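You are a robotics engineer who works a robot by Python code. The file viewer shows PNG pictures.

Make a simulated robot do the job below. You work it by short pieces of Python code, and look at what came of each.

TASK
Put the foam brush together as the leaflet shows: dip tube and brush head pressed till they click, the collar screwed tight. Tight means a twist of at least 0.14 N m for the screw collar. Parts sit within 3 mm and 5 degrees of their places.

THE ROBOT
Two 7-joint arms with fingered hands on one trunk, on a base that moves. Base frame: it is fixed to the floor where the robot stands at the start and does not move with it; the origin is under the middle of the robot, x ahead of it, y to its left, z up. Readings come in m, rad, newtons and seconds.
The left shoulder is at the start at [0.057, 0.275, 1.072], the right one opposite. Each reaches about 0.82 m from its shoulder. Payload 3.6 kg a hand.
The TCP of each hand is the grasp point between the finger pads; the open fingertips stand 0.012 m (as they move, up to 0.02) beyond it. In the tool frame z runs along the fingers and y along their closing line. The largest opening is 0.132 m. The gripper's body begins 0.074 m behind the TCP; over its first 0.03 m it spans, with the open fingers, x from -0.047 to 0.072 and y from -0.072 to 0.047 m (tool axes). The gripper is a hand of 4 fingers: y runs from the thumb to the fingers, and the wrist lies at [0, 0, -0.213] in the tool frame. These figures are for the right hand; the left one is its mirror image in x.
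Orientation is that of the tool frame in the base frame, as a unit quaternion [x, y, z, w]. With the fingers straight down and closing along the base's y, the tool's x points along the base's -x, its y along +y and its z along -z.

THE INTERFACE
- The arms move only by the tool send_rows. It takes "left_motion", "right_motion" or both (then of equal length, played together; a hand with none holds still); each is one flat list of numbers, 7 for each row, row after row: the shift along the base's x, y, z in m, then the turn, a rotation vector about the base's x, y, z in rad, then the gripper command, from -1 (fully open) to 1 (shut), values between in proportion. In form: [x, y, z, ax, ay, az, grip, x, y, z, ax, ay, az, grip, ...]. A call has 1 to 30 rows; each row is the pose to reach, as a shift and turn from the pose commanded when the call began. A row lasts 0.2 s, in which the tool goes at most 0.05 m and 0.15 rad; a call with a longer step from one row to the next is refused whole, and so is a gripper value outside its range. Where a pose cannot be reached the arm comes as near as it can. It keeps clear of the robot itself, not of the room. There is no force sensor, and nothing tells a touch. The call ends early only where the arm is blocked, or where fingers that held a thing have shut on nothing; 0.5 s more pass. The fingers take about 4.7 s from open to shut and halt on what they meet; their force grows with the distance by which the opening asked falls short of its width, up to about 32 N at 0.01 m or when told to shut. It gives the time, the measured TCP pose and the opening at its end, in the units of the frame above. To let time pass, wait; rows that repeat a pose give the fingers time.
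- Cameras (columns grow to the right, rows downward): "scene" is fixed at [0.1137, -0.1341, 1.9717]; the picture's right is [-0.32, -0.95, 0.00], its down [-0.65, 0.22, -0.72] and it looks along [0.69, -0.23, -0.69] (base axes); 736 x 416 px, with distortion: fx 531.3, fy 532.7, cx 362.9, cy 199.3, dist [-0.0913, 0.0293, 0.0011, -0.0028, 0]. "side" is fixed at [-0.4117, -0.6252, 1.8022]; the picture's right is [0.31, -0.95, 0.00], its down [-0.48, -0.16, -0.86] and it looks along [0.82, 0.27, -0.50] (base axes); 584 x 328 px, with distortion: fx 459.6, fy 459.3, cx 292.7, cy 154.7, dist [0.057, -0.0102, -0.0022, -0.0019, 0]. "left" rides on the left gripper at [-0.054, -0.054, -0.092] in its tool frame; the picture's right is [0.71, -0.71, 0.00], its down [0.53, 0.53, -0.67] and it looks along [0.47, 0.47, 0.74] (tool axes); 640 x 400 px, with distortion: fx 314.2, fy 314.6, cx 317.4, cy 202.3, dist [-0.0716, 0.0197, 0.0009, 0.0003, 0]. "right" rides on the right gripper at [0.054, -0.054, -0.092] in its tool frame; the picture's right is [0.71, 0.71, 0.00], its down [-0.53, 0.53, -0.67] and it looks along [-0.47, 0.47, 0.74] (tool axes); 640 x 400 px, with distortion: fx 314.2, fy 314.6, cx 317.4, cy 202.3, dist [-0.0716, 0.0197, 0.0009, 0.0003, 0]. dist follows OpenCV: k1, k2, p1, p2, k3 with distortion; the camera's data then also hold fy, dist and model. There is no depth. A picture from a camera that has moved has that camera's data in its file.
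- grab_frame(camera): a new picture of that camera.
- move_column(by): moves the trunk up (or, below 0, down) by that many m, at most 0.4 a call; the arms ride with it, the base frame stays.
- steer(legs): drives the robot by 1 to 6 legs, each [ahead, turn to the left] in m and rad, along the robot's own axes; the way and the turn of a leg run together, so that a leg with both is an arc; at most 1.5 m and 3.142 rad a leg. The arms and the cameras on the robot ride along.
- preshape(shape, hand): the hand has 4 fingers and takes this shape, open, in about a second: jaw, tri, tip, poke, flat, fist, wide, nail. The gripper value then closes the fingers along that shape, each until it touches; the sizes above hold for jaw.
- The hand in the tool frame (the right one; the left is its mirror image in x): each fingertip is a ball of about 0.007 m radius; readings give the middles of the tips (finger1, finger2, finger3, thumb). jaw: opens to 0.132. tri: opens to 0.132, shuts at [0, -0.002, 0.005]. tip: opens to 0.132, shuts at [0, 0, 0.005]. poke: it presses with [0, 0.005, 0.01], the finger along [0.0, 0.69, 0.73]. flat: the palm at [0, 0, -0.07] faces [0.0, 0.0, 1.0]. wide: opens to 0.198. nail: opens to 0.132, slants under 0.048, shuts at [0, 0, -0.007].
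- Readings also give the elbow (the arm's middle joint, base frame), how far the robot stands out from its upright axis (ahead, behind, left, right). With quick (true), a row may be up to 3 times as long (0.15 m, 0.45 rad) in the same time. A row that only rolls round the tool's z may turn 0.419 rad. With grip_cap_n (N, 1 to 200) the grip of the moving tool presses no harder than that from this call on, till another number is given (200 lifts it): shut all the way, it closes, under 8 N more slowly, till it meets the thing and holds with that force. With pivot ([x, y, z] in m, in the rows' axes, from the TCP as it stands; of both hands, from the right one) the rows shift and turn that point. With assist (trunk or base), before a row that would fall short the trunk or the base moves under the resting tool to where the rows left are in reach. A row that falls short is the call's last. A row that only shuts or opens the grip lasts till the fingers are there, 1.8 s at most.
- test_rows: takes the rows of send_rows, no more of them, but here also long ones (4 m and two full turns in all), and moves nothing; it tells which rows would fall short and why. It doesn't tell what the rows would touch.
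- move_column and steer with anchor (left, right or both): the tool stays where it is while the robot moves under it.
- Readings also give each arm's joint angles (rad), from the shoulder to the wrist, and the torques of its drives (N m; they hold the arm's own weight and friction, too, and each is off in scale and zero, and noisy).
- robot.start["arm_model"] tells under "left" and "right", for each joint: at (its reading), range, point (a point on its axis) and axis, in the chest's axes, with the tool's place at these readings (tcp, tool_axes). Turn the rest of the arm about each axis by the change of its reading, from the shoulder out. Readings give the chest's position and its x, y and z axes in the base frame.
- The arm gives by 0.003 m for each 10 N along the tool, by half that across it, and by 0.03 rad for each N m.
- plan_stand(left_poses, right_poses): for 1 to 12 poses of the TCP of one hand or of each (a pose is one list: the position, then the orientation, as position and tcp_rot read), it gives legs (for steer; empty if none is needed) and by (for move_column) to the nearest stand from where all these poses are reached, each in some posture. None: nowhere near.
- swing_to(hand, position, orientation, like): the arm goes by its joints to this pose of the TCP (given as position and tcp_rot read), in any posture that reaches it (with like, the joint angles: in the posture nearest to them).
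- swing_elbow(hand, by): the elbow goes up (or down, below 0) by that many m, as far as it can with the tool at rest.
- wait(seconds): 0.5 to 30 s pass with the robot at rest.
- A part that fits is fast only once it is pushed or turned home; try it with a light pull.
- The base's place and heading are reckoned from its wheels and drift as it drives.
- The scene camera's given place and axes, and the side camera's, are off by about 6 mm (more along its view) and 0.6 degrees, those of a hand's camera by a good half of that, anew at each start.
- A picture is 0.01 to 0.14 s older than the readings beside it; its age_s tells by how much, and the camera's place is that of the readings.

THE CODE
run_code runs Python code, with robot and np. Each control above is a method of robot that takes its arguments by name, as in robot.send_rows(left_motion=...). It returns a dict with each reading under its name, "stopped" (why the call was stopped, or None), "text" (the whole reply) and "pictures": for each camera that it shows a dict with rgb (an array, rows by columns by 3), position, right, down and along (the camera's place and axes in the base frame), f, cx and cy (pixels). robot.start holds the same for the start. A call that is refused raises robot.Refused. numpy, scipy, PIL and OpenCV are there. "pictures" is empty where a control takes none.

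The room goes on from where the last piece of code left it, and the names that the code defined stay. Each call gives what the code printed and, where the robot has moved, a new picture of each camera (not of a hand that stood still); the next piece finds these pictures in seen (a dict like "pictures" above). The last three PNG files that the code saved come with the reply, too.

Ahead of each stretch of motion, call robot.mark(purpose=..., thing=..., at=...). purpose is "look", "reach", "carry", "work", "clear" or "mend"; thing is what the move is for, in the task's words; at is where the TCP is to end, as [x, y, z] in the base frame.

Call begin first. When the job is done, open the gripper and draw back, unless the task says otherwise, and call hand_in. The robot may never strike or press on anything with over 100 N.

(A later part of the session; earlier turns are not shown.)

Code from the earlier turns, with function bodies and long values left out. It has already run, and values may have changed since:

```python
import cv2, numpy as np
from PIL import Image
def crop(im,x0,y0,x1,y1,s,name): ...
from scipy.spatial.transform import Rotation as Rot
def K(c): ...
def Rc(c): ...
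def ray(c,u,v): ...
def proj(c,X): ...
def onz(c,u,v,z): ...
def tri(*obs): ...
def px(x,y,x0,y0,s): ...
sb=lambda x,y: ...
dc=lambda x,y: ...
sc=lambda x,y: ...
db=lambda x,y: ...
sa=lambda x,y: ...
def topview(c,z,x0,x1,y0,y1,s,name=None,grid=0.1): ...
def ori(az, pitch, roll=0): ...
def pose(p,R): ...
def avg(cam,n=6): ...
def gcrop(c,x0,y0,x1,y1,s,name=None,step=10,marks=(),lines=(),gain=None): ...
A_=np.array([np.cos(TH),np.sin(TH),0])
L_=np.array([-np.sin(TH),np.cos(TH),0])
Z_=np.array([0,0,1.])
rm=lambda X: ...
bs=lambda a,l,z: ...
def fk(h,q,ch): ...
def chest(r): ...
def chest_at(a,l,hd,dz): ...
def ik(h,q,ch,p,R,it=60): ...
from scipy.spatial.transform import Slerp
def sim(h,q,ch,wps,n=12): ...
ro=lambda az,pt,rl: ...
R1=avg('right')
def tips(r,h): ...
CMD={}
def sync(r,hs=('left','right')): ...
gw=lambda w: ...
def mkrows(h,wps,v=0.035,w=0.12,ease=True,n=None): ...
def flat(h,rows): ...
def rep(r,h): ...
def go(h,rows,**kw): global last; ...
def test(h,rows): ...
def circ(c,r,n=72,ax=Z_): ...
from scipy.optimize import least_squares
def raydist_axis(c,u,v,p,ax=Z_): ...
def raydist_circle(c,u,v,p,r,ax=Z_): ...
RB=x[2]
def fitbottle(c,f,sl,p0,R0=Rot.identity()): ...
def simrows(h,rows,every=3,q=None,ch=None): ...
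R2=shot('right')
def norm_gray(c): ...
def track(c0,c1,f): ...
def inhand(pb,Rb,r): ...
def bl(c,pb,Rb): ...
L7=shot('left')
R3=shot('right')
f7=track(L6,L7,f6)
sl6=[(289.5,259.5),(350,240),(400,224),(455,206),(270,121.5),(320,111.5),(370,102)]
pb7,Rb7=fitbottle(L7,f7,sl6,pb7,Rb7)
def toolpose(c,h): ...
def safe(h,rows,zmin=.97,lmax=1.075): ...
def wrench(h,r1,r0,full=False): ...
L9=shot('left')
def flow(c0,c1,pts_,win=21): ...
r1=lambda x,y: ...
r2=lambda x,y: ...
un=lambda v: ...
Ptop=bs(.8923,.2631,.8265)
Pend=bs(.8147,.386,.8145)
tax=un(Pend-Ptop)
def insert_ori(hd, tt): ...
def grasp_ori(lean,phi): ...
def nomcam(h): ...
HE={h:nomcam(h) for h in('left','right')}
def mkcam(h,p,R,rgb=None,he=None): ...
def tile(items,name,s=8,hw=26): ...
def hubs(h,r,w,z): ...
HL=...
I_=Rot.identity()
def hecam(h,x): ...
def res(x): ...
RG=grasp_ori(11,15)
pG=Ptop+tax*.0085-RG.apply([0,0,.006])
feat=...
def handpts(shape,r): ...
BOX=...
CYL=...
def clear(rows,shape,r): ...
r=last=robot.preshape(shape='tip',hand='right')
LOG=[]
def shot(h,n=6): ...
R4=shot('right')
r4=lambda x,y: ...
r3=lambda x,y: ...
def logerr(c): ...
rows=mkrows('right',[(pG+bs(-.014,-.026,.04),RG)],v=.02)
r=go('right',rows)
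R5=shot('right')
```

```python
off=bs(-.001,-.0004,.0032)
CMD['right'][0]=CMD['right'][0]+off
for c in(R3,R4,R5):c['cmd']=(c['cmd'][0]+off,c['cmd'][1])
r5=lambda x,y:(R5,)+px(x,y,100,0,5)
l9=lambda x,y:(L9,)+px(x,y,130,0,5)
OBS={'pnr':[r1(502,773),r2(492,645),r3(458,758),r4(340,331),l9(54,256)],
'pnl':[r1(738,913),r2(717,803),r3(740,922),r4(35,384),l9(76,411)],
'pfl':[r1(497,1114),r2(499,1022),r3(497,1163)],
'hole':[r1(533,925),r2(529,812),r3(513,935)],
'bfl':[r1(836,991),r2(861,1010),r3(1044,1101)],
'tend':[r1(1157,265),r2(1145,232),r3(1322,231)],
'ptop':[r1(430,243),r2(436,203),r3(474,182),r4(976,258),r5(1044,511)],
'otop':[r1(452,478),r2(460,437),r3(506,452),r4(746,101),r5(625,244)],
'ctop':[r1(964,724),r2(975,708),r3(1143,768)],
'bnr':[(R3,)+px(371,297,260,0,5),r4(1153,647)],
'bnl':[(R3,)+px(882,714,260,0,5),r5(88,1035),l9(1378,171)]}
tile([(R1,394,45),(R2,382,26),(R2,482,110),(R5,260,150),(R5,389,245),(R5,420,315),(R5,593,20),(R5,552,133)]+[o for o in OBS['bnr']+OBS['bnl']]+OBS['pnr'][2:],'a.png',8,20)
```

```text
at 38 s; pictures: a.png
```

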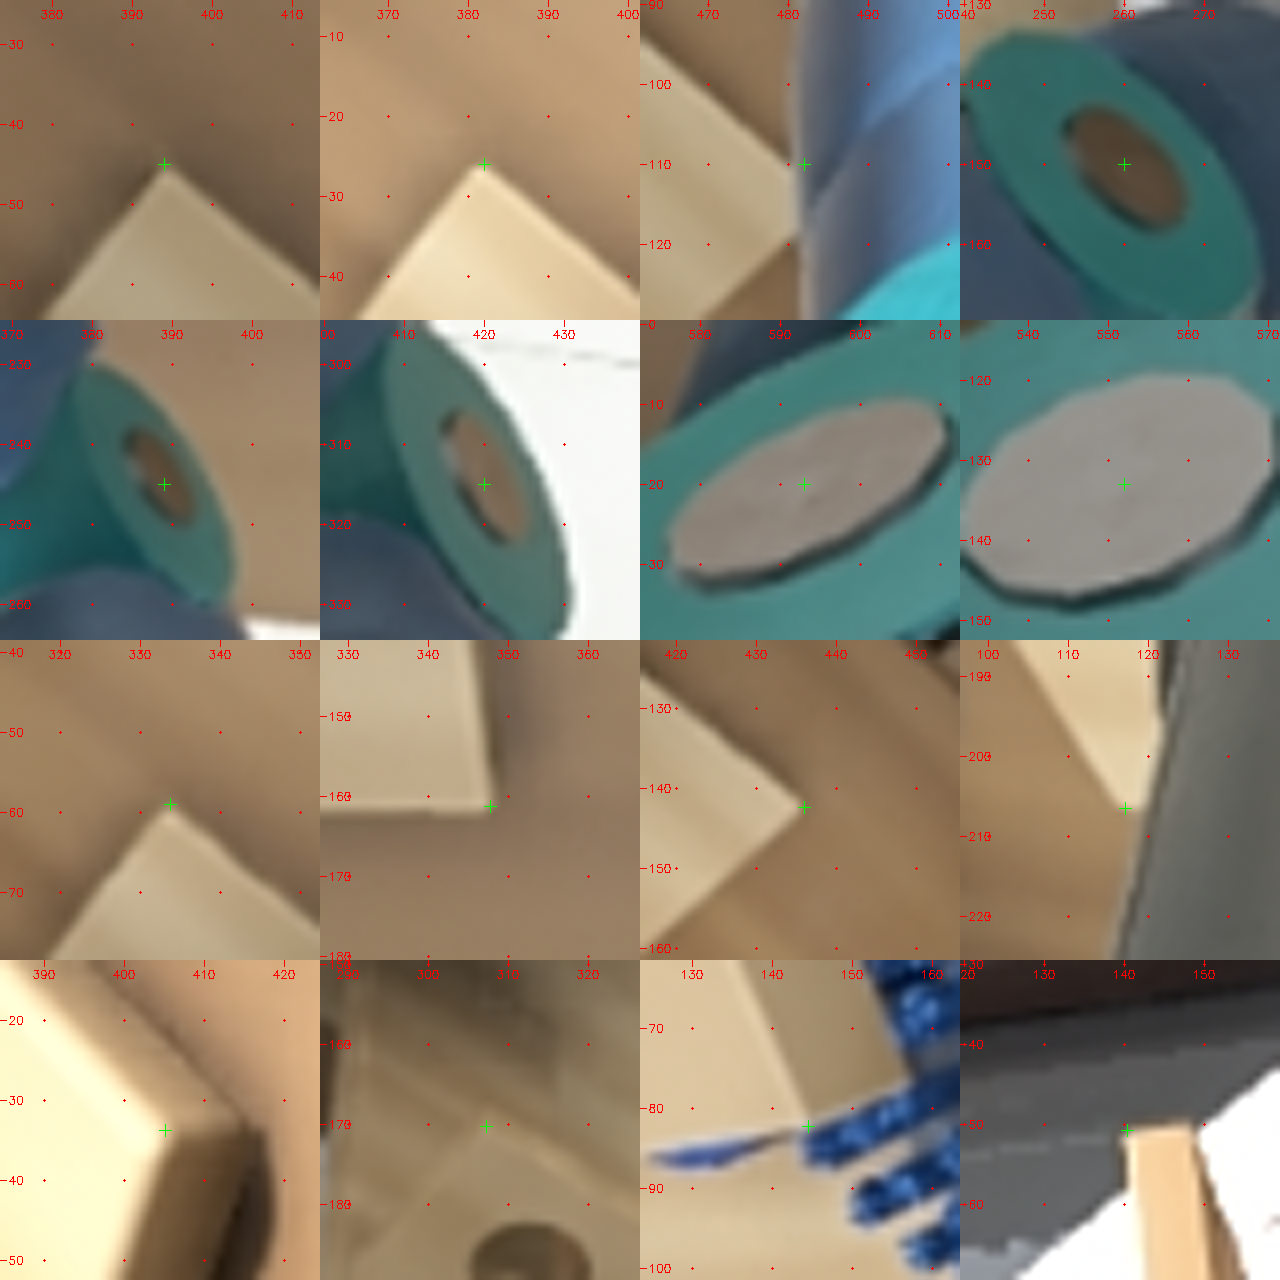

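```python
OBS['bnr']+=[(R1,394.2,45),(R2,381.6,25.5)]
def picpose(c,h):
    t,Rt=nomcam(h);R=Rot.from_matrix(Rc(c))*Rt.inv();return c['position']-R.apply(t),R
def fproj(cp,cR,X):
    Y=(np.atleast_2d(X)-cp)@cR;x=Y[:,0]/Y[:,2];y=Y[:,1]/Y[:,2];r2=x*x+y*y;k1,k2,p1,p2=-.0716,.0197,.0009,.0003;f=1+k1*r2+k2*r2*r2
    return np.c_[(x*f+2*p1*x*y+p2*(r2+2*x*x))*314.2+317.4,(y*f+p1*(r2+2*y*y)+2*p2*x*y)*314.6+202.3]
VIEWS=[(R1,'right',picpose(R1,'right'),.004,.006),(R2,'right',picpose(R2,'right'),.004,.006),(R3,'right',R3['cmd'],.0008,.002),(R4,'right',R4['cmd'],.0004,.002),(R5,'right',R5['cmd'],.0004,.002),(L9,'left',picpose(L9,'left'),.002,.004)]
# hub observations: (hand, finger slot, joint, state, uv)
HUB=[('right',i,'d','o',uv) for i,uv in enumerate([(129.5,54.7),(500.2,58.4),(193.5,289.3),(436.7,290.8)])]
HUB+=[('left',i,'d','o2',HL[0][i]) for i in range(4)]+[('left',i,'d','h',HL[1][i]) for i in range(4)]
HUB+=[('right',0,'d','c',(260,150.5)),('right',3,'d','c',(388.2,244)),('right',1,'d','s',(593.6,21.3))]
TIPS={'o':(.0722,.005),'o2':(.0729,.005),'h':(.0623,.005),'c':(.0208,.005),'s':(.096,-.009)}
def BA(extra=None,nx=0,x_e0=(),verbose=True):
    keys=list(OBS);st=list(TIPS);nv=len(VIEWS)
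    x0=np.r_[np.zeros(12),np.zeros(6*nv),np.concatenate([tri(*OBS[k])[0] for k in keys]),.0072,.019,[{'o':.15,'o2':.15,'h':-.15,'s':.5}.get(k,-.65) for k in st],np.zeros(2*len(HUB)),x_e0]
    i1=12+6*nv;i2=i1+3*len(keys);i3=i2+2+len(st);i4=i3+2*len(HUB)
    def cams(x):
        he={'right':hecam('right',x[:6]),'left':hecam('left',x[6:12])};C={}
        for i,(c,h,(p,R),sp,sr) in enumerate(VIEWS):
            d=x[12+6*i:18+6*i];R2_=Rot.from_rotvec(d[3:])*R;C[id(c)]=(p+d[:3]+R2_.apply(he[h][0]),(R2_*he[h][1]).as_matrix(),p+d[:3],R2_)
        return he,C
    def res(x):
        he,C=cams(x);o=[x[[0,1,2,6,7,8]]/.002,x[[3,4,5,9,10,11]]/.005]
        for i,v in enumerate(VIEWS):o+=[x[12+6*i:15+6*i]/v[3],x[15+6*i:18+6*i]/v[4]]
        for j,k in enumerate(keys):
            for ob in OBS[k]:o.append((fproj(*C[id(ob[0])][:2],x[i1+3*j:i1+3*j+3])[0]-ob[1:3])/(.8 if k[0]=='b' else .4))
        for j,(h,i,_,s_,uv) in enumerate(HUB):
            a=x[i2+2+st.index(s_)];d=x[i3+2*j:i3+2*j+2];r_=TIPS[s_][0]-x[i2+1]*np.sin(a)+d[0];z=TIPS[s_][1]-x[i2+1]*np.cos(a)+d[1]
            o+=[(fproj(he[h][0],he[h][1].as_matrix(),hubs(h,r_,x[i2],z)[i])[0]-uv)/.5,d/.0004]
        if extra:o+=extra(x[i4:],C,{k:x[i1+3*j:i1+3*j+3] for j,k in enumerate(keys)},he)
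        return np.concatenate([np.ravel(a) for a in o])
    s=least_squares(res,x0,x_scale=.001,loss='soft_l1',f_scale=2);x=s.x;he,C=cams(x);cov=np.linalg.pinv(s.jac.T@s.jac);sd=np.sqrt(np.diag(cov))
    PT={k:x[i1+3*j:i1+3*j+3] for j,k in enumerate(keys)}
    if verbose:
        print('cost',s.cost*2,len(s.fun)-len(x));print('right',(x[:6]*1e3).round(1),(sd[:6]*1e3).round(1));print('left',(x[6:12]*1e3).round(1),(sd[6:12]*1e3).round(1));print('finger',x[i2:i3])
        for i in range(nv):print('view',i,(rm(x[12+6*i:15+6*i])*1e3).round(1),(rm(x[15+6*i:18+6*i])*1e3).round(1))
        for j,k in enumerate(keys):print(k,rm(PT[k]),(sd[i1+3*j:i1+3*j+3]*1e3).round(1),[round(float(np.linalg.norm(fproj(*C[id(ob[0])][:2],PT[k])[0]-ob[1:3])),1) for ob in OBS[k]])
    return he,C,PT,x[i4:]
he,C,PT,_=BA()
def cal(c):
    d=dict(c);cp,M=C[id(c)][:2];d.update(position=cp,right=M[:,0],down=M[:,1],along=M[:,2]);return d
```

```text
cost 68.06373849658166 74
right [ 0.1  0.7  0.4  9.9  4.5 -3.9] [0.6 0.5 1.3 2.  2.2 1.8]
left [ 0.4 -0.1 -0.2  1.   1.3  2. ] [0.7 0.7 1.3 3.1 3.1 1.6]
finger [ 0.0072  0.0197  0.1409  0.1465 -0.1688 -0.5413  0.6535]
view 0 [ 0.8 -0.4  0.8] [ 0.1  0.9 -0.2]
view 1 [0.5 0.9 0.9] [-3.8  0.6 -0.4]
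view 2 [-0.1 -0.1 -0.1] [-0.9  0.7  0.2]
view 3 [ 0.1 -0.3 -0.3] [-0.5 -0.7 -0.3]
view 4 [-0.   0.3  0.3] [ 0.6 -0.1 -0.1]
view 5 [0.  0.8 1.1] [-0.5  0.   0.4]
pnr [0.9133 0.2792 0.9443] [0.7 0.7 1.2] [0.3, 1.0, 0.1, 0.2, 0.2]
pnl [0.9119 0.3298 0.9438] [0.7 0.8 1.2] [0.4, 0.6, 0.3, 0.1, 0.3]
pfl [0.9712 0.3309 0.9444] [3.1 0.8 3.3] [0.2, 0.2, 0.2]
hole [0.9332 0.3044 0.9448] [2.5 0.8 3.1] [0.1, 0.2, 0.0]
bfl [0.9892 0.4889 0.8046] [10.2  2.2 10.8] [0.1, 0.2, 0.2]
tend [0.8113 0.3823 0.8131] [2.7 1.6 5. ] [0.0, 0.1, 0.0]
ptop [0.8901 0.2611 0.8225] [0.5 0.7 1.6] [0.1, 0.1, 0.1, 0.2, 0.1]
otop [0.9209 0.2917 0.8354] [0.8 0.8 1.7] [0.2, 0.1, 0.2, 0.0, 0.1]
ctop [0.9057 0.4317 0.8234] [4.1 1.5 5.5] [0.1, 0.1, 0.1]
bnr [0.8031 0.2419 0.8051] [0.7 1.  2.1] [0.2, 0.3, 0.5, 0.0]
bnl [0.7972 0.4815 0.8077] [1.  1.4 1.3] [0.2, 0.2, 0.1]
at 38 s; pictures: none, as the robot has not moved
```

```python
def ex(xe,C,PT,he): return [(PT['bnr'][2]-PT['bnl'][2])/.0005,(PT['bfl'][2]-PT['bnl'][2])/.0005,(PT['tend'][2]-PT['bnl'][2]-.0027)/.0005,(PT['ptop'][2]-PT['bnl'][2]-.015)/.0008,(PT['pnr'][2]-PT['pnl'][2])/.0002,(PT['pfl'][2]-PT['pnl'][2])/.0002,(PT['hole'][2]-PT['pnl'][2])/.0002]
he,C,PT,_=BA(ex)
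Ptop=PT['ptop'];Pend=PT['tend'];tax=un(Pend-Ptop);print('len',np.linalg.norm(Pend-Ptop),rm(tax))
PUMP=[(0,.0072),(0,.0097),(.0175,.0097),(.0175,.0127),(.019,.0127),(.031,.0099),(.033,.002),(.08,.002),(.1455,.002)]
def model(c,p,ax,prof,n=90): return [proj(c,circ(p+ax*s_,r_,n,ax)) for s_,r_ in prof]
ORA=[(0,.005),(.001,.0066),(.026,.0066)]
a=gcrop(R5,200,10,340,160,7,None,20,lines=model(cal(R5),Ptop,tax,PUMP)+model(cal(R5),PT['otop'],-Z_,ORA))
b=gcrop(R4,215,0,325,150,7,None,20,lines=model(cal(R4),Ptop,tax,PUMP,50)+model(cal(R4),PT['otop'],-Z_,ORA,50))
Image.fromarray(np.hstack([a,b])).save('a.png')
gcrop(R1,350,98,420,158,16,'b.png',10,lines=model(cal(R1),Ptop,tax,PUMP,50)+model(cal(R1),PT['otop'],-Z_,ORA,50));
```

```text
cost 71.76455245899774 81
right [ 0.2  0.6  0.3  9.8  4.1 -3.6] [0.6 0.5 1.3 2.  2.1 1.7]
left [ 0.3 -0.1 -0.3  1.   1.7  2. ] [0.7 0.7 1.3 3.1 3.1 1.6]
finger [ 0.0072  0.0197  0.1386  0.1428 -0.1712 -0.5399  0.6492]
view 0 [ 0.9 -0.   0.3] [-0.3  0.4 -0.1]
view 1 [0.6 1.2 0.4] [-4.1  0.6 -0.8]
view 2 [-0.1 -0.1 -0.2] [-1.   0.7  0.4]
view 3 [ 0.1 -0.4 -0.3] [-0.3 -0.4 -0.5]
view 4 [-0.1  0.3  0.2] [ 0.4 -0.2 -0.1]
view 5 [-0.1  1.   1.2] [ 0.2 -0.3  0.6]
pnr [0.9133 0.2793 0.9442] [0.6 0.7 1.2] [0.2, 0.9, 0.1, 0.3, 0.4]
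pnl [0.9119 0.3296 0.9441] [0.7 0.8 1.2] [0.3, 0.6, 0.4, 0.1, 0.4]
pfl [0.9714 0.331  0.9441] [1.  0.8 1.2] [0.2, 0.2, 0.2]
hole [0.9337 0.3048 0.9441] [0.8 0.7 1.2] [0.1, 0.2, 0.1]
bfl [0.9879 0.4864 0.8076] [1.9 1.4 1.4] [0.2, 0.1, 0.4]
tend [0.8119 0.3839 0.8103] [0.9 1.  1.4] [0.1, 0.0, 0.1]
ptop [0.8901 0.2611 0.8227] [0.5 0.7 1.4] [0.1, 0.2, 0.1, 0.3, 0.1]
otop [0.9209 0.2916 0.8357] [0.7 0.8 1.6] [0.2, 0.2, 0.2, 0.0, 0.1]
ctop [0.9062 0.4322 0.8225] [3.7 1.4 4.8] [0.1, 0.1, 0.1]
bnr [0.8035 0.2414 0.8074] [0.7 0.9 1.4] [0.8, 0.7, 0.6, 0.2]
bnl [0.7972 0.4816 0.8076] [1.  1.4 1.3] [0.2, 0.2, 0.1]
len 0.14610813895084407 [-0.5354  0.8403 -0.0851]
at 38 s; pictures: a.png, b.png
```

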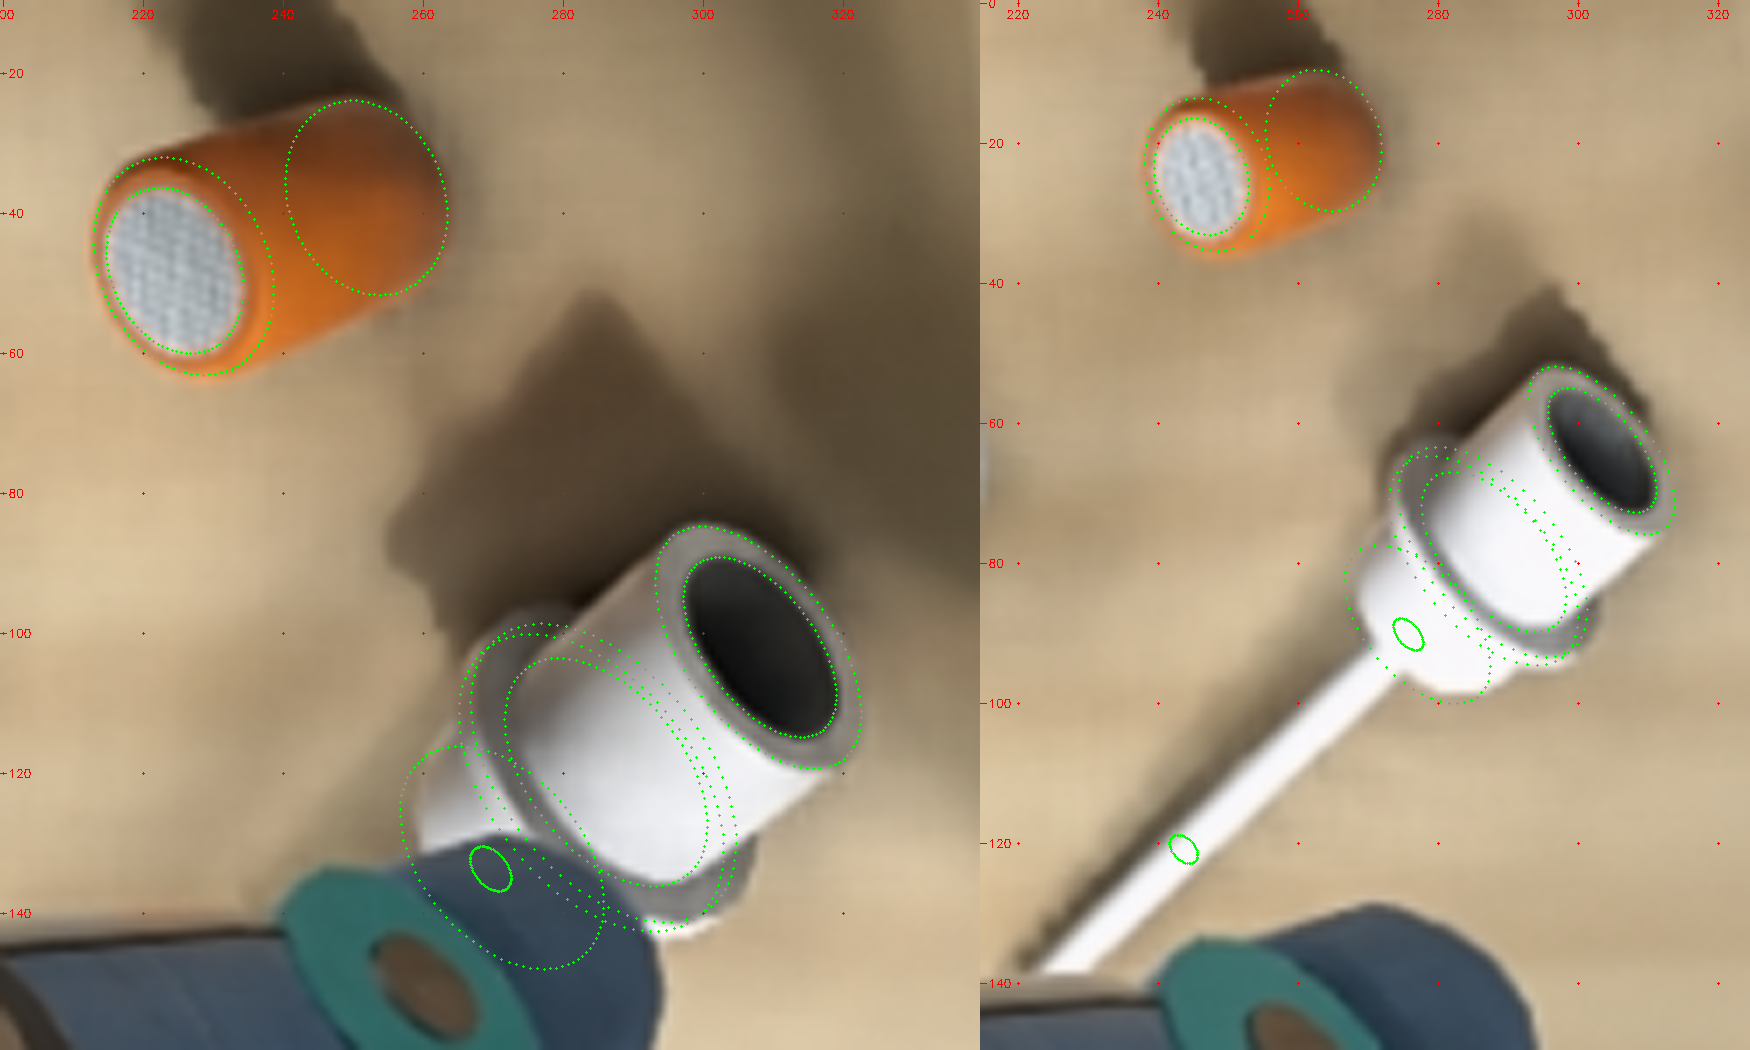

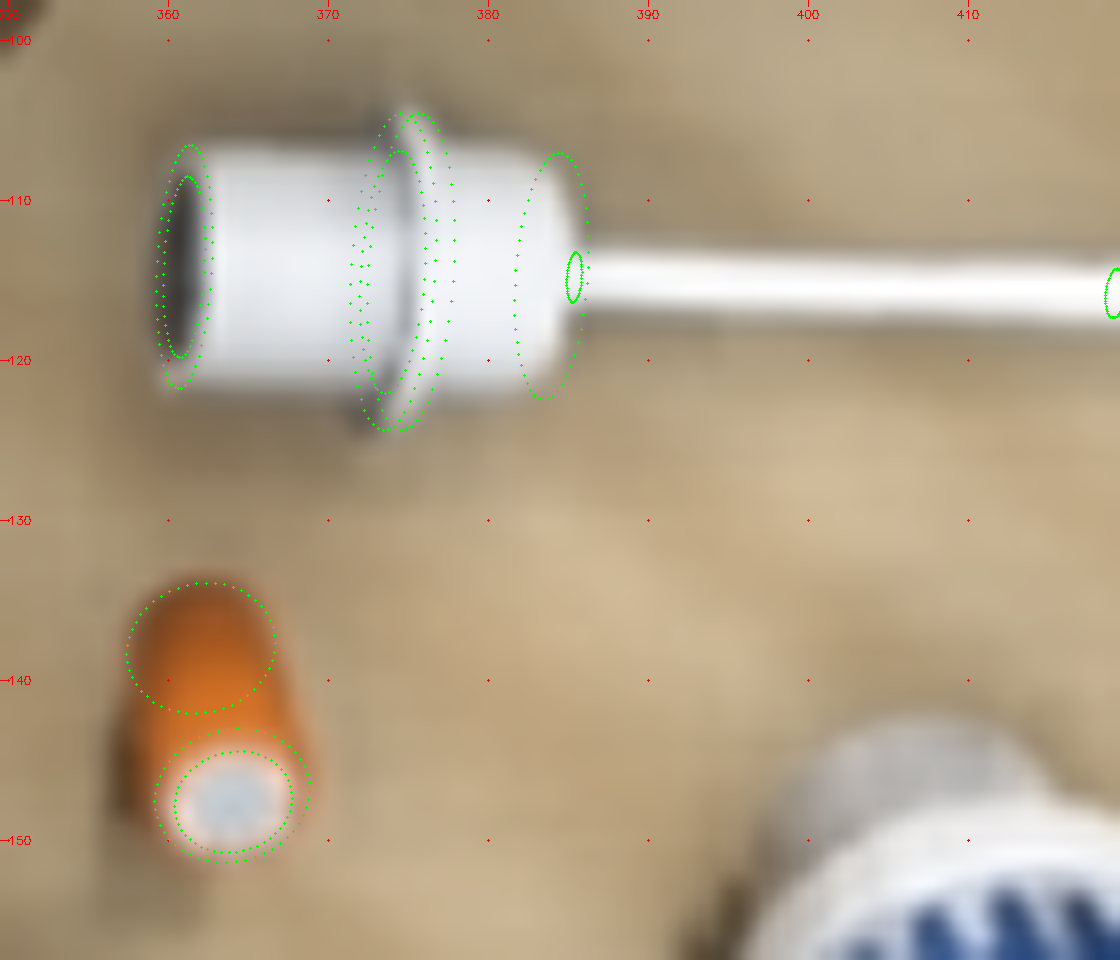

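```python
HE.update(he)
PUMP=[(0,.0072),(0,.0097),(.0168,.0097),(.0168,.0133),(.0183,.0133),(.029,.0099),(.0305,.008),(.08,.002),(.146,.002)]
BOX['plate']=((.912,.279,.934),(.972,.331,.9445));BOX['post']=((.960,.279,.80),(.972,.331,.9445));BOX['board']=((.80,.242,.8),(.99,.485,.8076));BOX['table']=((.755,-.1,.7),(1.3,1.,.802))
CYL['orange']=[(.9209,.2916),.007,.80,.8357]
th=un(tax*[1,1,0]);nh=np.cross(th,Z_)
RG=grasp_ori(11,14);tt=RG.inv().apply(tax)
pG=Ptop+tax*.0075-RG.apply([0,0,.0055])
rows=mkrows('right',[(pG-RG.apply([0,0,.02]),RG),(pG,RG)],v=.009);clear(rows,'tip',.021)
r0=last;r=go('right',rows);wrench('right',r,r0)
R6=shot('right');logerr(R6)
def cc(c): return mkcam(c['h'],*c['cmd'],rgb=c['rgb'])
gcrop(R6,180,60,440,280,5,'a.png',20,lines=model(cc(R6),Ptop,tax,PUMP)+model(cc(R6),PT['otop'],-Z_,ORA),marks=proj(cc(R6),pG+RG.apply(r['right_fingertips'])));
```

```text
clear mm {'plate': (8.7, 4, 87), 'post': (27.3, 8, 83), 'board': (2.8, 8, 24), 'table': (7.3, 8, 0), 'orange': (2.6, 8, 76), 'brush': (42.0, 8, 53)}
right t 40.7 stop None pos [0.8853 0.2656 0.8274] err mm [-0.2 -0.2  0.1] rot err [-0.07 -0.    0.22] w 0.0282 
   q [1.133, 0.85, -1.236, 1.552, -1.644, 1.121, 0.14] elbow [0.649 0.02  1.088] chest [0.409 0.501 1.147]
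  !! ["right joints allow a turn about the tool's z of: [2.793, -3.142]"]
   dtau [ 0.04  0.03 -0.47  0.62  0.01 -0.06  0.03] F on hand [ 0.  -0.5  0.5] 
pic [1.  0.1 0.3] [-0.08 -0.01  0.18] read [-0.2 -0.2  0.1] fk [-0.8  0.2  0.3]
at 41 s; pictures: scene, right, side, a.png
```

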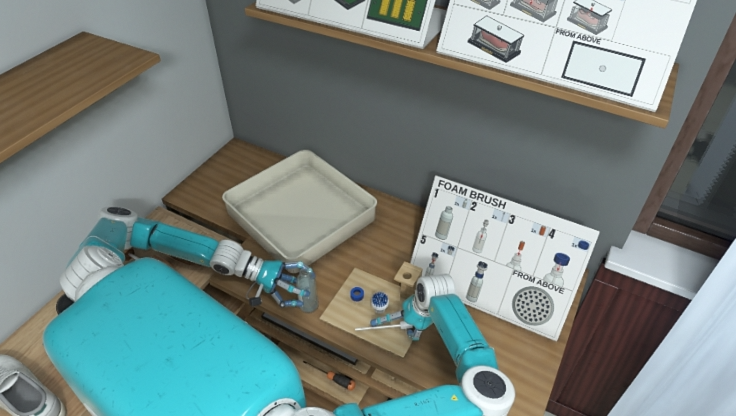

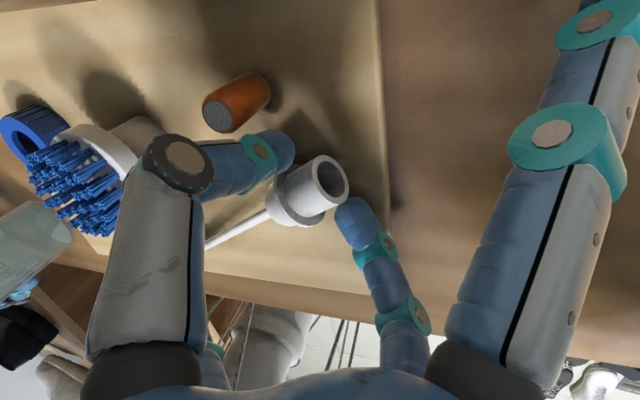

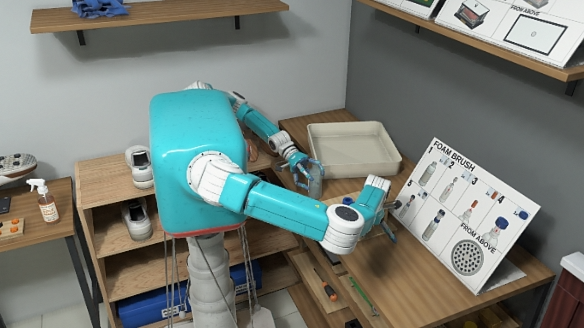

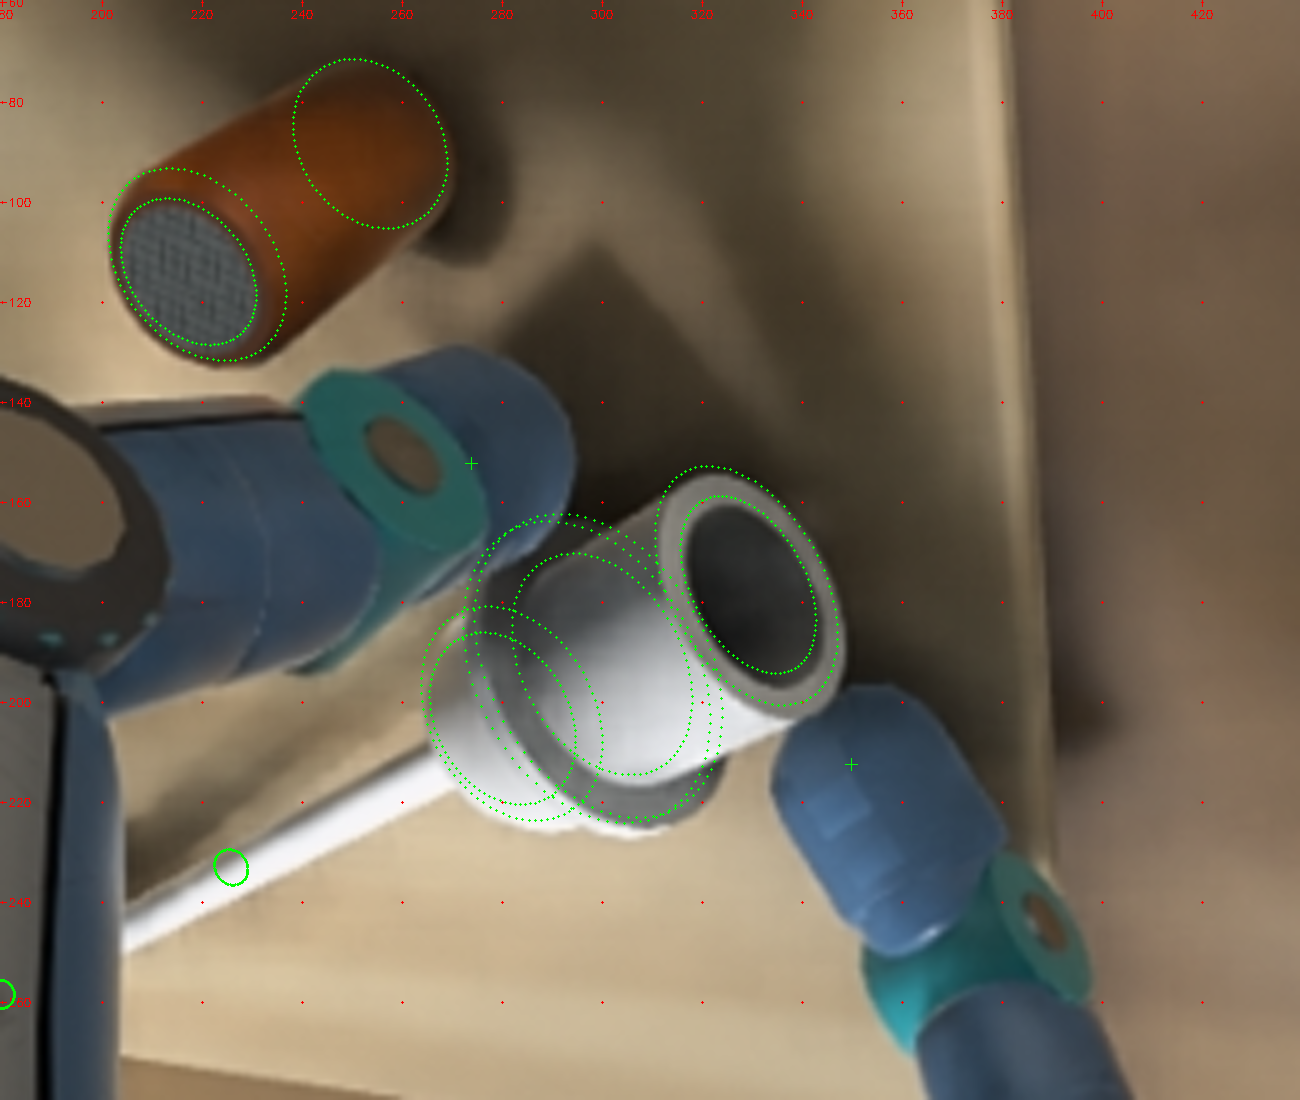

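```python
r=go('right',[(pG,RG,1.0)],grip_cap_n=22);print(r['right_fingertips'])
R7=shot('right',4)
gcrop(R7,180,60,440,280,5,'a.png',20,lines=model(cc(R7),Ptop,tax,PUMP),marks=proj(cc(R7),pG+RG.apply(r['right_fingertips'])));
```

```text
right t 42.2 stop None pos [0.8859 0.2652 0.8275] err mm [ 0.3 -0.7  0.2] rot err [-0.07 -0.    0.22] w 0.0176 
   q [1.133, 0.852, -1.236, 1.553, -1.644, 1.121, 0.14] elbow [0.644 0.02  1.088] chest [0.409 0.501 1.147]
  !! ["right joints allow a turn about the tool's z of: [2.793, -3.142]"]
[[0.0848, 0.0003, -0.0009], [0.0002, 0.0112, 0.0025], [-0.0826, -0.0011, 0.0009], [0.0006, -0.0136, 0.0042]]
at 42 s; pictures: scene, right, side, a.png
```

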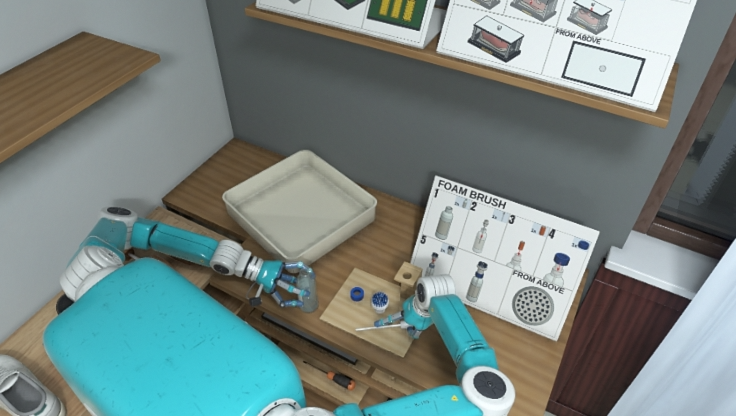

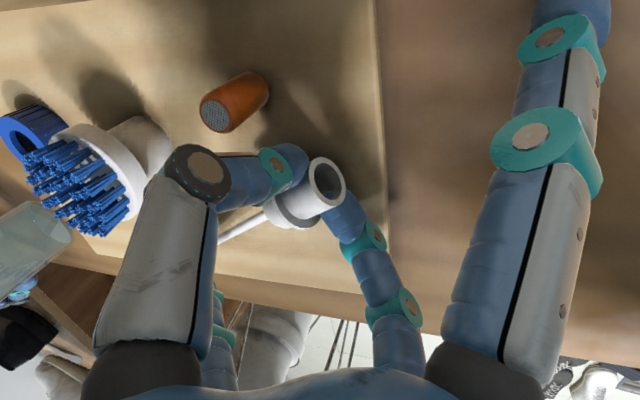

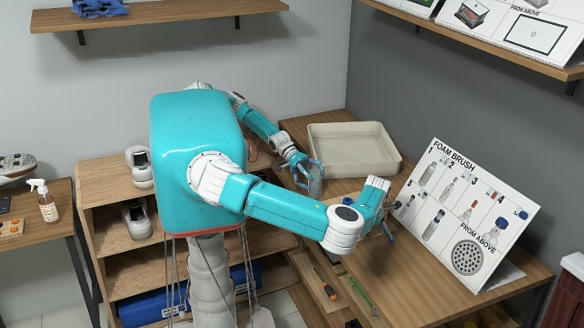

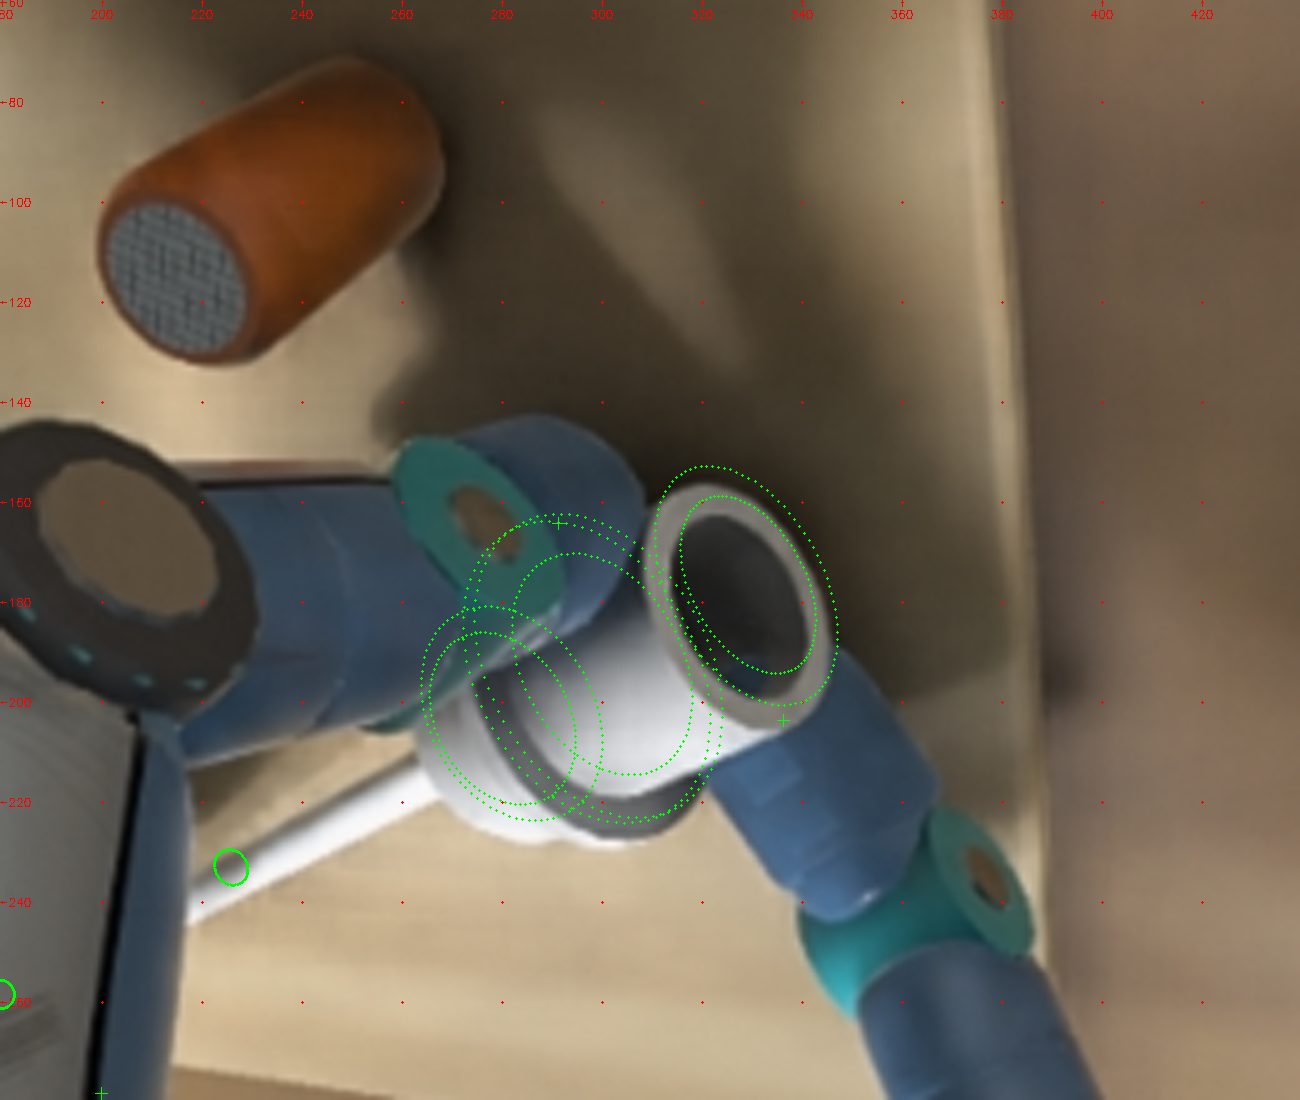

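```python
robot.mark(purpose='carry',thing='dip tube',at=list(bs(.82,.53,.95)))
gP=gw(.0122)
rows=[(pG,RG,gP)]*2;CMD['right'][2]=gP
rows+=mkrows('right',[(pG-RG.apply([0,0,.018]),RG),(pG+bs(-.016,-.026,.04),RG)],v=.012)
r=go('right',rows,grip_cap_n=200);print(r['right_fingertips'])
R8=shot('right',4)
pin=RG.inv().apply(Ptop-pG)
gcrop(R8,180,60,440,280,5,'a.png',20,lines=model(cc(R8),CMD['right'][0]+RG.apply(pin),tax,PUMP));
```

```text
right t 44.5 stop None pos [0.8688 0.2402 0.8677] err mm [-0.8  0.4  0.4] rot err [-0.07 -0.    0.22] w 0.0159 
   q [1.148, 0.979, -1.194, 1.677, -1.588, 1.171, 0.147] elbow [ 0.627 -0.002  1.113] chest [0.409 0.501 1.147]
  !! ["right joints allow a turn about the tool's z of: [2.793, -3.142]"]
[[0.0751, 0.0007, 0.0038], [0.0005, 0.0131, 0.004], [-0.0822, 0.0, 0.0], [-0.0001, -0.0131, 0.0047]]
at 44 s; pictures: scene, right, side, a.png
```

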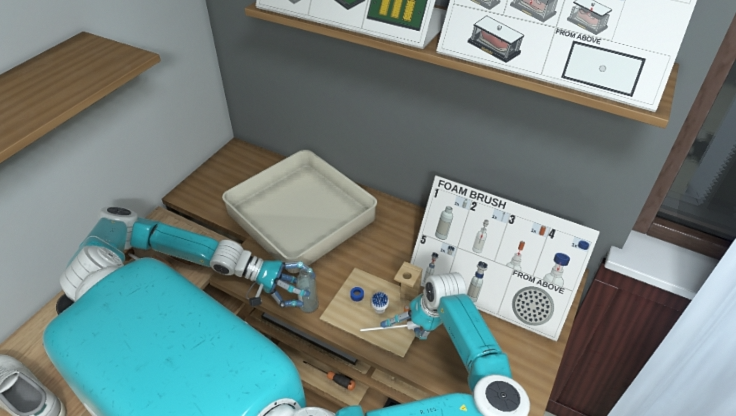

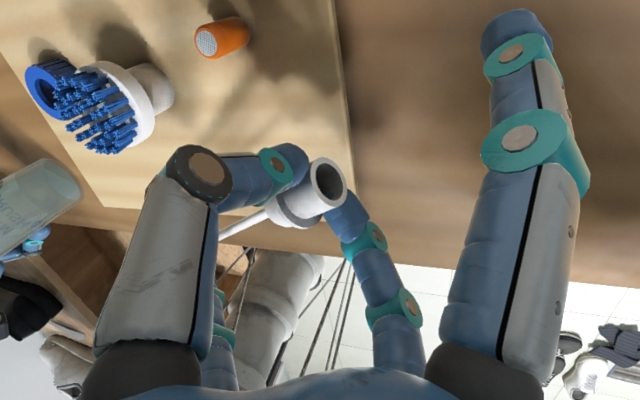

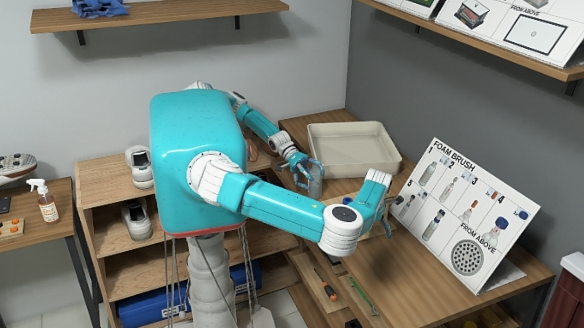

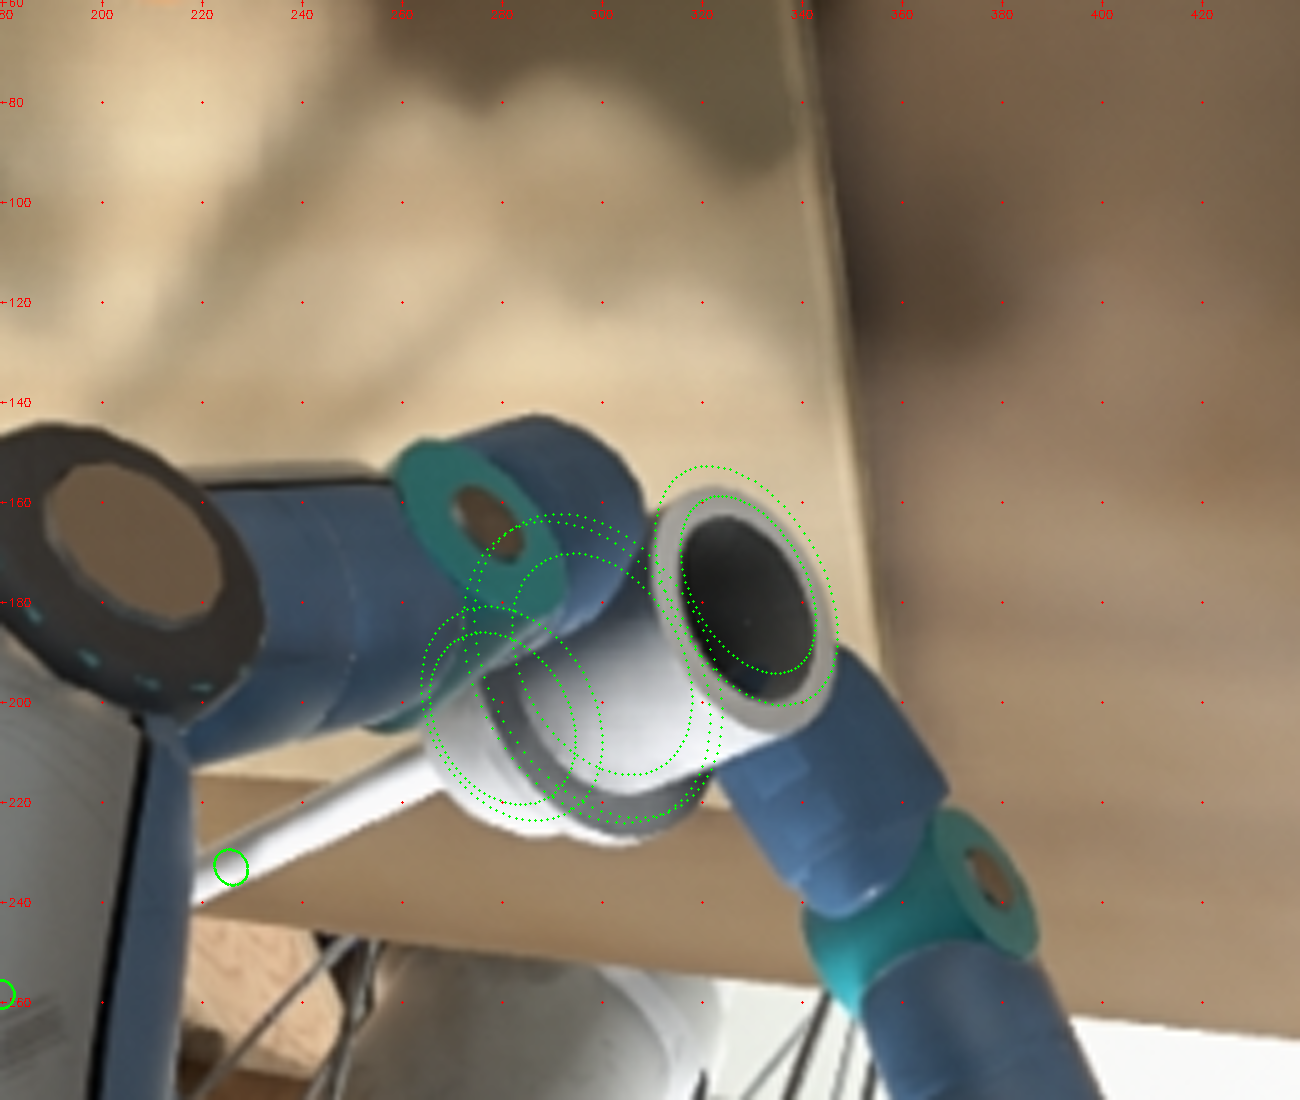

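```python
f9=track(L7,L9,f7)
pb9,Rb9=fitbottle(cal(L9),f9,sl6,bs(.82,.53,.803),Rb7)
BOT=[(0,.0225),(.002,RB),(.1,RB),(.119,.013),(.1375,.013),(.1375,.0103)]
ab=Rb9.apply(Z_)
print('left tips centre',rm(C[id(L9)][2]+C[id(L9)][3].apply([0,0,.004])))
ims=[gcrop(c,0,y,140,y+150,6,None,20,lines=model(k,pb9,ab,BOT)) for c,k,y in[(R4,cal(R4),110),(R5,cal(R5),145)]]
Image.fromarray(np.hstack(ims)).save('a.png')
```

```text
base [0.8192 0.5329 0.8029] axis [-0.0026 -0.0109  0.9999] 1.1937354535236053
left tips centre [0.8227 0.5303 0.8667]
at 44 s; pictures: a.png
```

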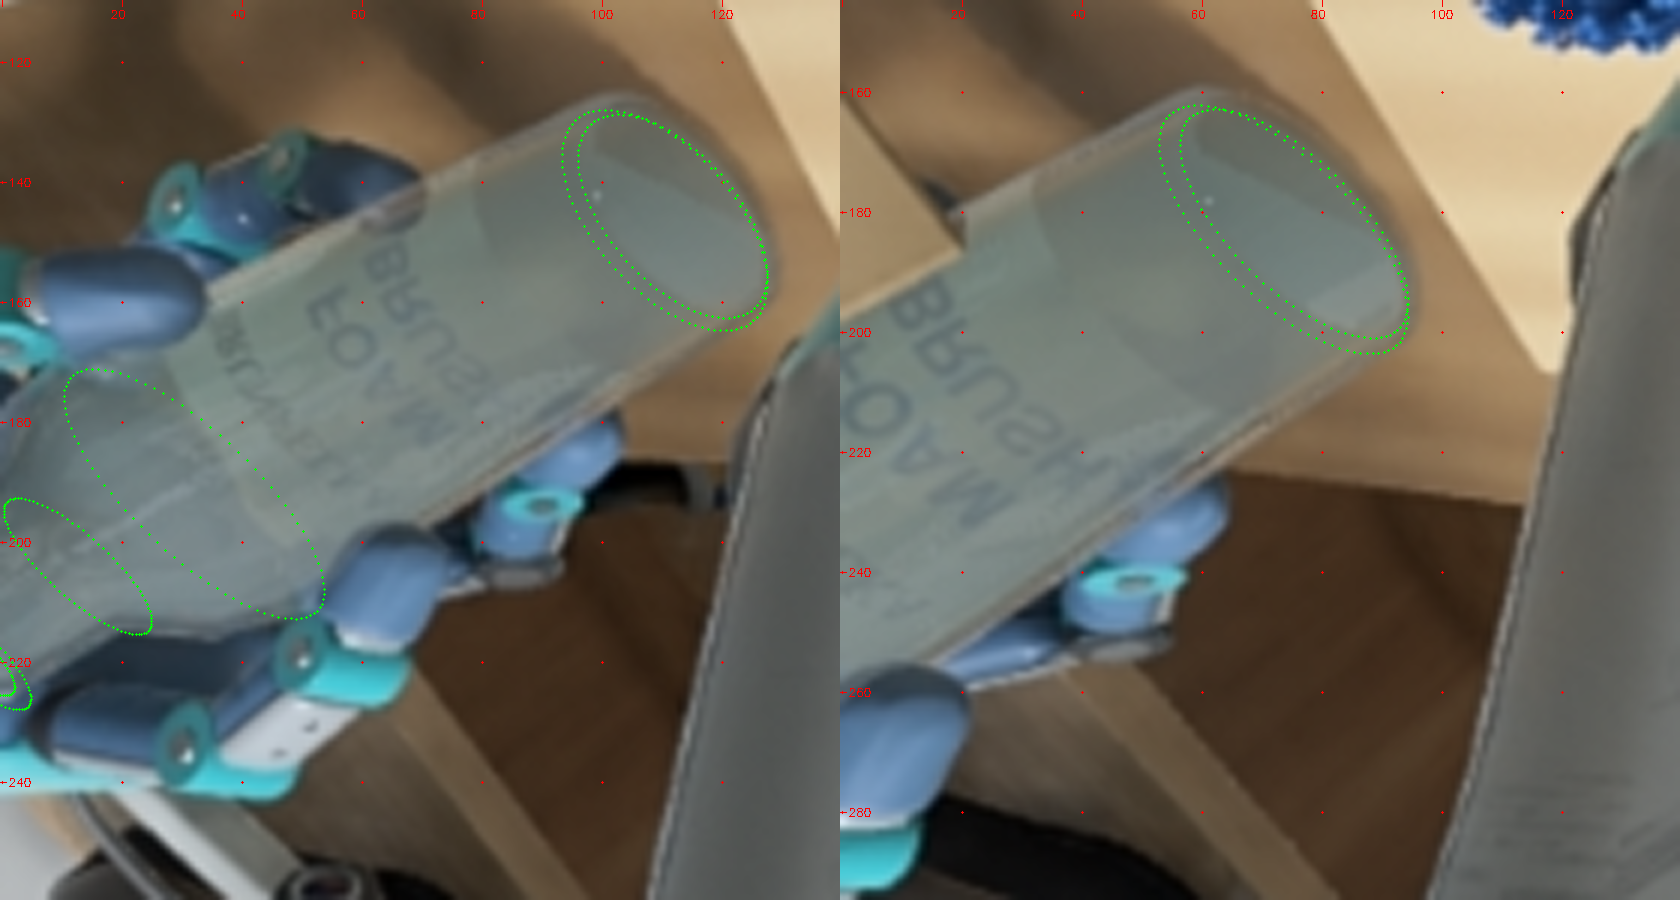

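```python
def tcam(c): return mkcam('right',np.zeros(3),I_,rgb=c['rgb'])
def ony(c,u,v,y=0):
    o,d=ray(c,u,v);return o+d*(y-o[1])/d[1]
T8=tcam(R8);q8=lambda x,y:px(x,y,180,60,5)
pin=ony(T8,*q8(748,607));e1=ony(T8,*q8(200,885));e2=ony(T8,*q8(430,768));tt=un(e1-pin);print(pin,tt,un(e2-pin))
Bx=bs(.8225,.532,0);CYL['bottle']=[(.8225,.532),.025,.80,.912];CYL['neck']=[(.8225,.532),.0135,.80,.942]
RI=insert_ori(78,tt)
pI=Bx+[0,0,.9415+.146+.018]-RI.apply(pin)
rows=mkrows('right',[(bs(.835,.215,.95),Slerp([0,1],Rot.concatenate([RG,RI]))(.08)),(bs(.80,.32,1.075),Slerp([0,1],Rot.concatenate([RG,RI]))(.6)),(pI+bs(-.005,-.05,.006),Slerp([0,1],Rot.concatenate([RG,RI]))(.95)),(pI,RI)])
simrows('right',rows);clear(rows,'tip',.014);test('right',rows)
print(np.array([rm(p+R.apply(pin+tt*.146)) for p,R,g in rows]).round(3)[::2])
```

```text
[0.0069 0.     0.0009] [-0.9564  0.      0.2921] [-0.9563  0.      0.2923]
2 [0.841 0.217 0.935] [ 1.17  1.18 -1.11  1.89 -1.53  1.18  0.08] e 0.000 elb [ 0.588 -0.039  1.149] wr [0.805 0.153 1.135]
5 [0.822 0.222 0.989] [ 1.16  1.33 -1.01  2.08 -1.52  1.08 -0.1 ] e 0.000 elb [ 0.553 -0.06   1.173] wr [0.758 0.144 1.177]
8 [0.81  0.249 1.029] [ 1.14  1.4  -0.93  2.22 -1.54  0.94 -0.3 ] e 0.000 elb [ 0.533 -0.069  1.183] wr [0.722 0.15  1.196]
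11 [0.802 0.287 1.058] [ 1.11  1.4  -0.88  2.3  -1.58  0.8  -0.51] e 0.000 elb [ 0.532 -0.069  1.18 ] wr [0.703 0.163 1.2  ]
14 [0.8   0.329 1.079] [ 1.09  1.33 -0.86  2.31 -1.62  0.67 -0.77] e 0.000 elb [ 0.547 -0.063  1.166] wr [0.702 0.18  1.194]
17 [0.806 0.388 1.096] [ 1.12  1.16 -0.88  2.25 -1.64  0.59 -1.07] e 0.000 elb [ 0.589 -0.039  1.142] wr [0.722 0.214 1.186]
20 [0.815 0.463 1.105] [ 1.19  0.92 -0.93  2.11 -1.6   0.54 -1.45] e 0.000 elb [0.643 0.011 1.119] wr [0.756 0.271 1.175]
23 [0.822 0.529 1.099] [ 1.24  0.71 -0.99  1.96 -1.6   0.51 -1.67] e 0.000 elb [0.679 0.065 1.104] wr [0.779 0.33  1.161]
clear mm {'plate': (22.5, 0, 83), 'post': (58.5, 0, 83), 'board': (57.7, 0, 24)}
24 rows: every row is in reach
right fingertips at the last pose, as now bent (base frame): [[0.966, -0.243, 1.169], [0.953, -0.265, 1.098], [0.923, -0.268, 1.02], [0.941, -0.243, 1.097]]
[[0.79  0.352 0.86 ]
 [0.758 0.327 0.909]
 [0.735 0.315 0.936]
 [0.718 0.312 0.951]
 [0.708 0.315 0.96 ]
 [0.706 0.324 0.964]
 [0.711 0.337 0.965]
 [0.723 0.353 0.964]
 [0.744 0.379 0.965]
 [0.769 0.418 0.966]
 [0.797 0.466 0.966]
 [0.819 0.519 0.961]]
at 44 s; pictures: scene, side
```

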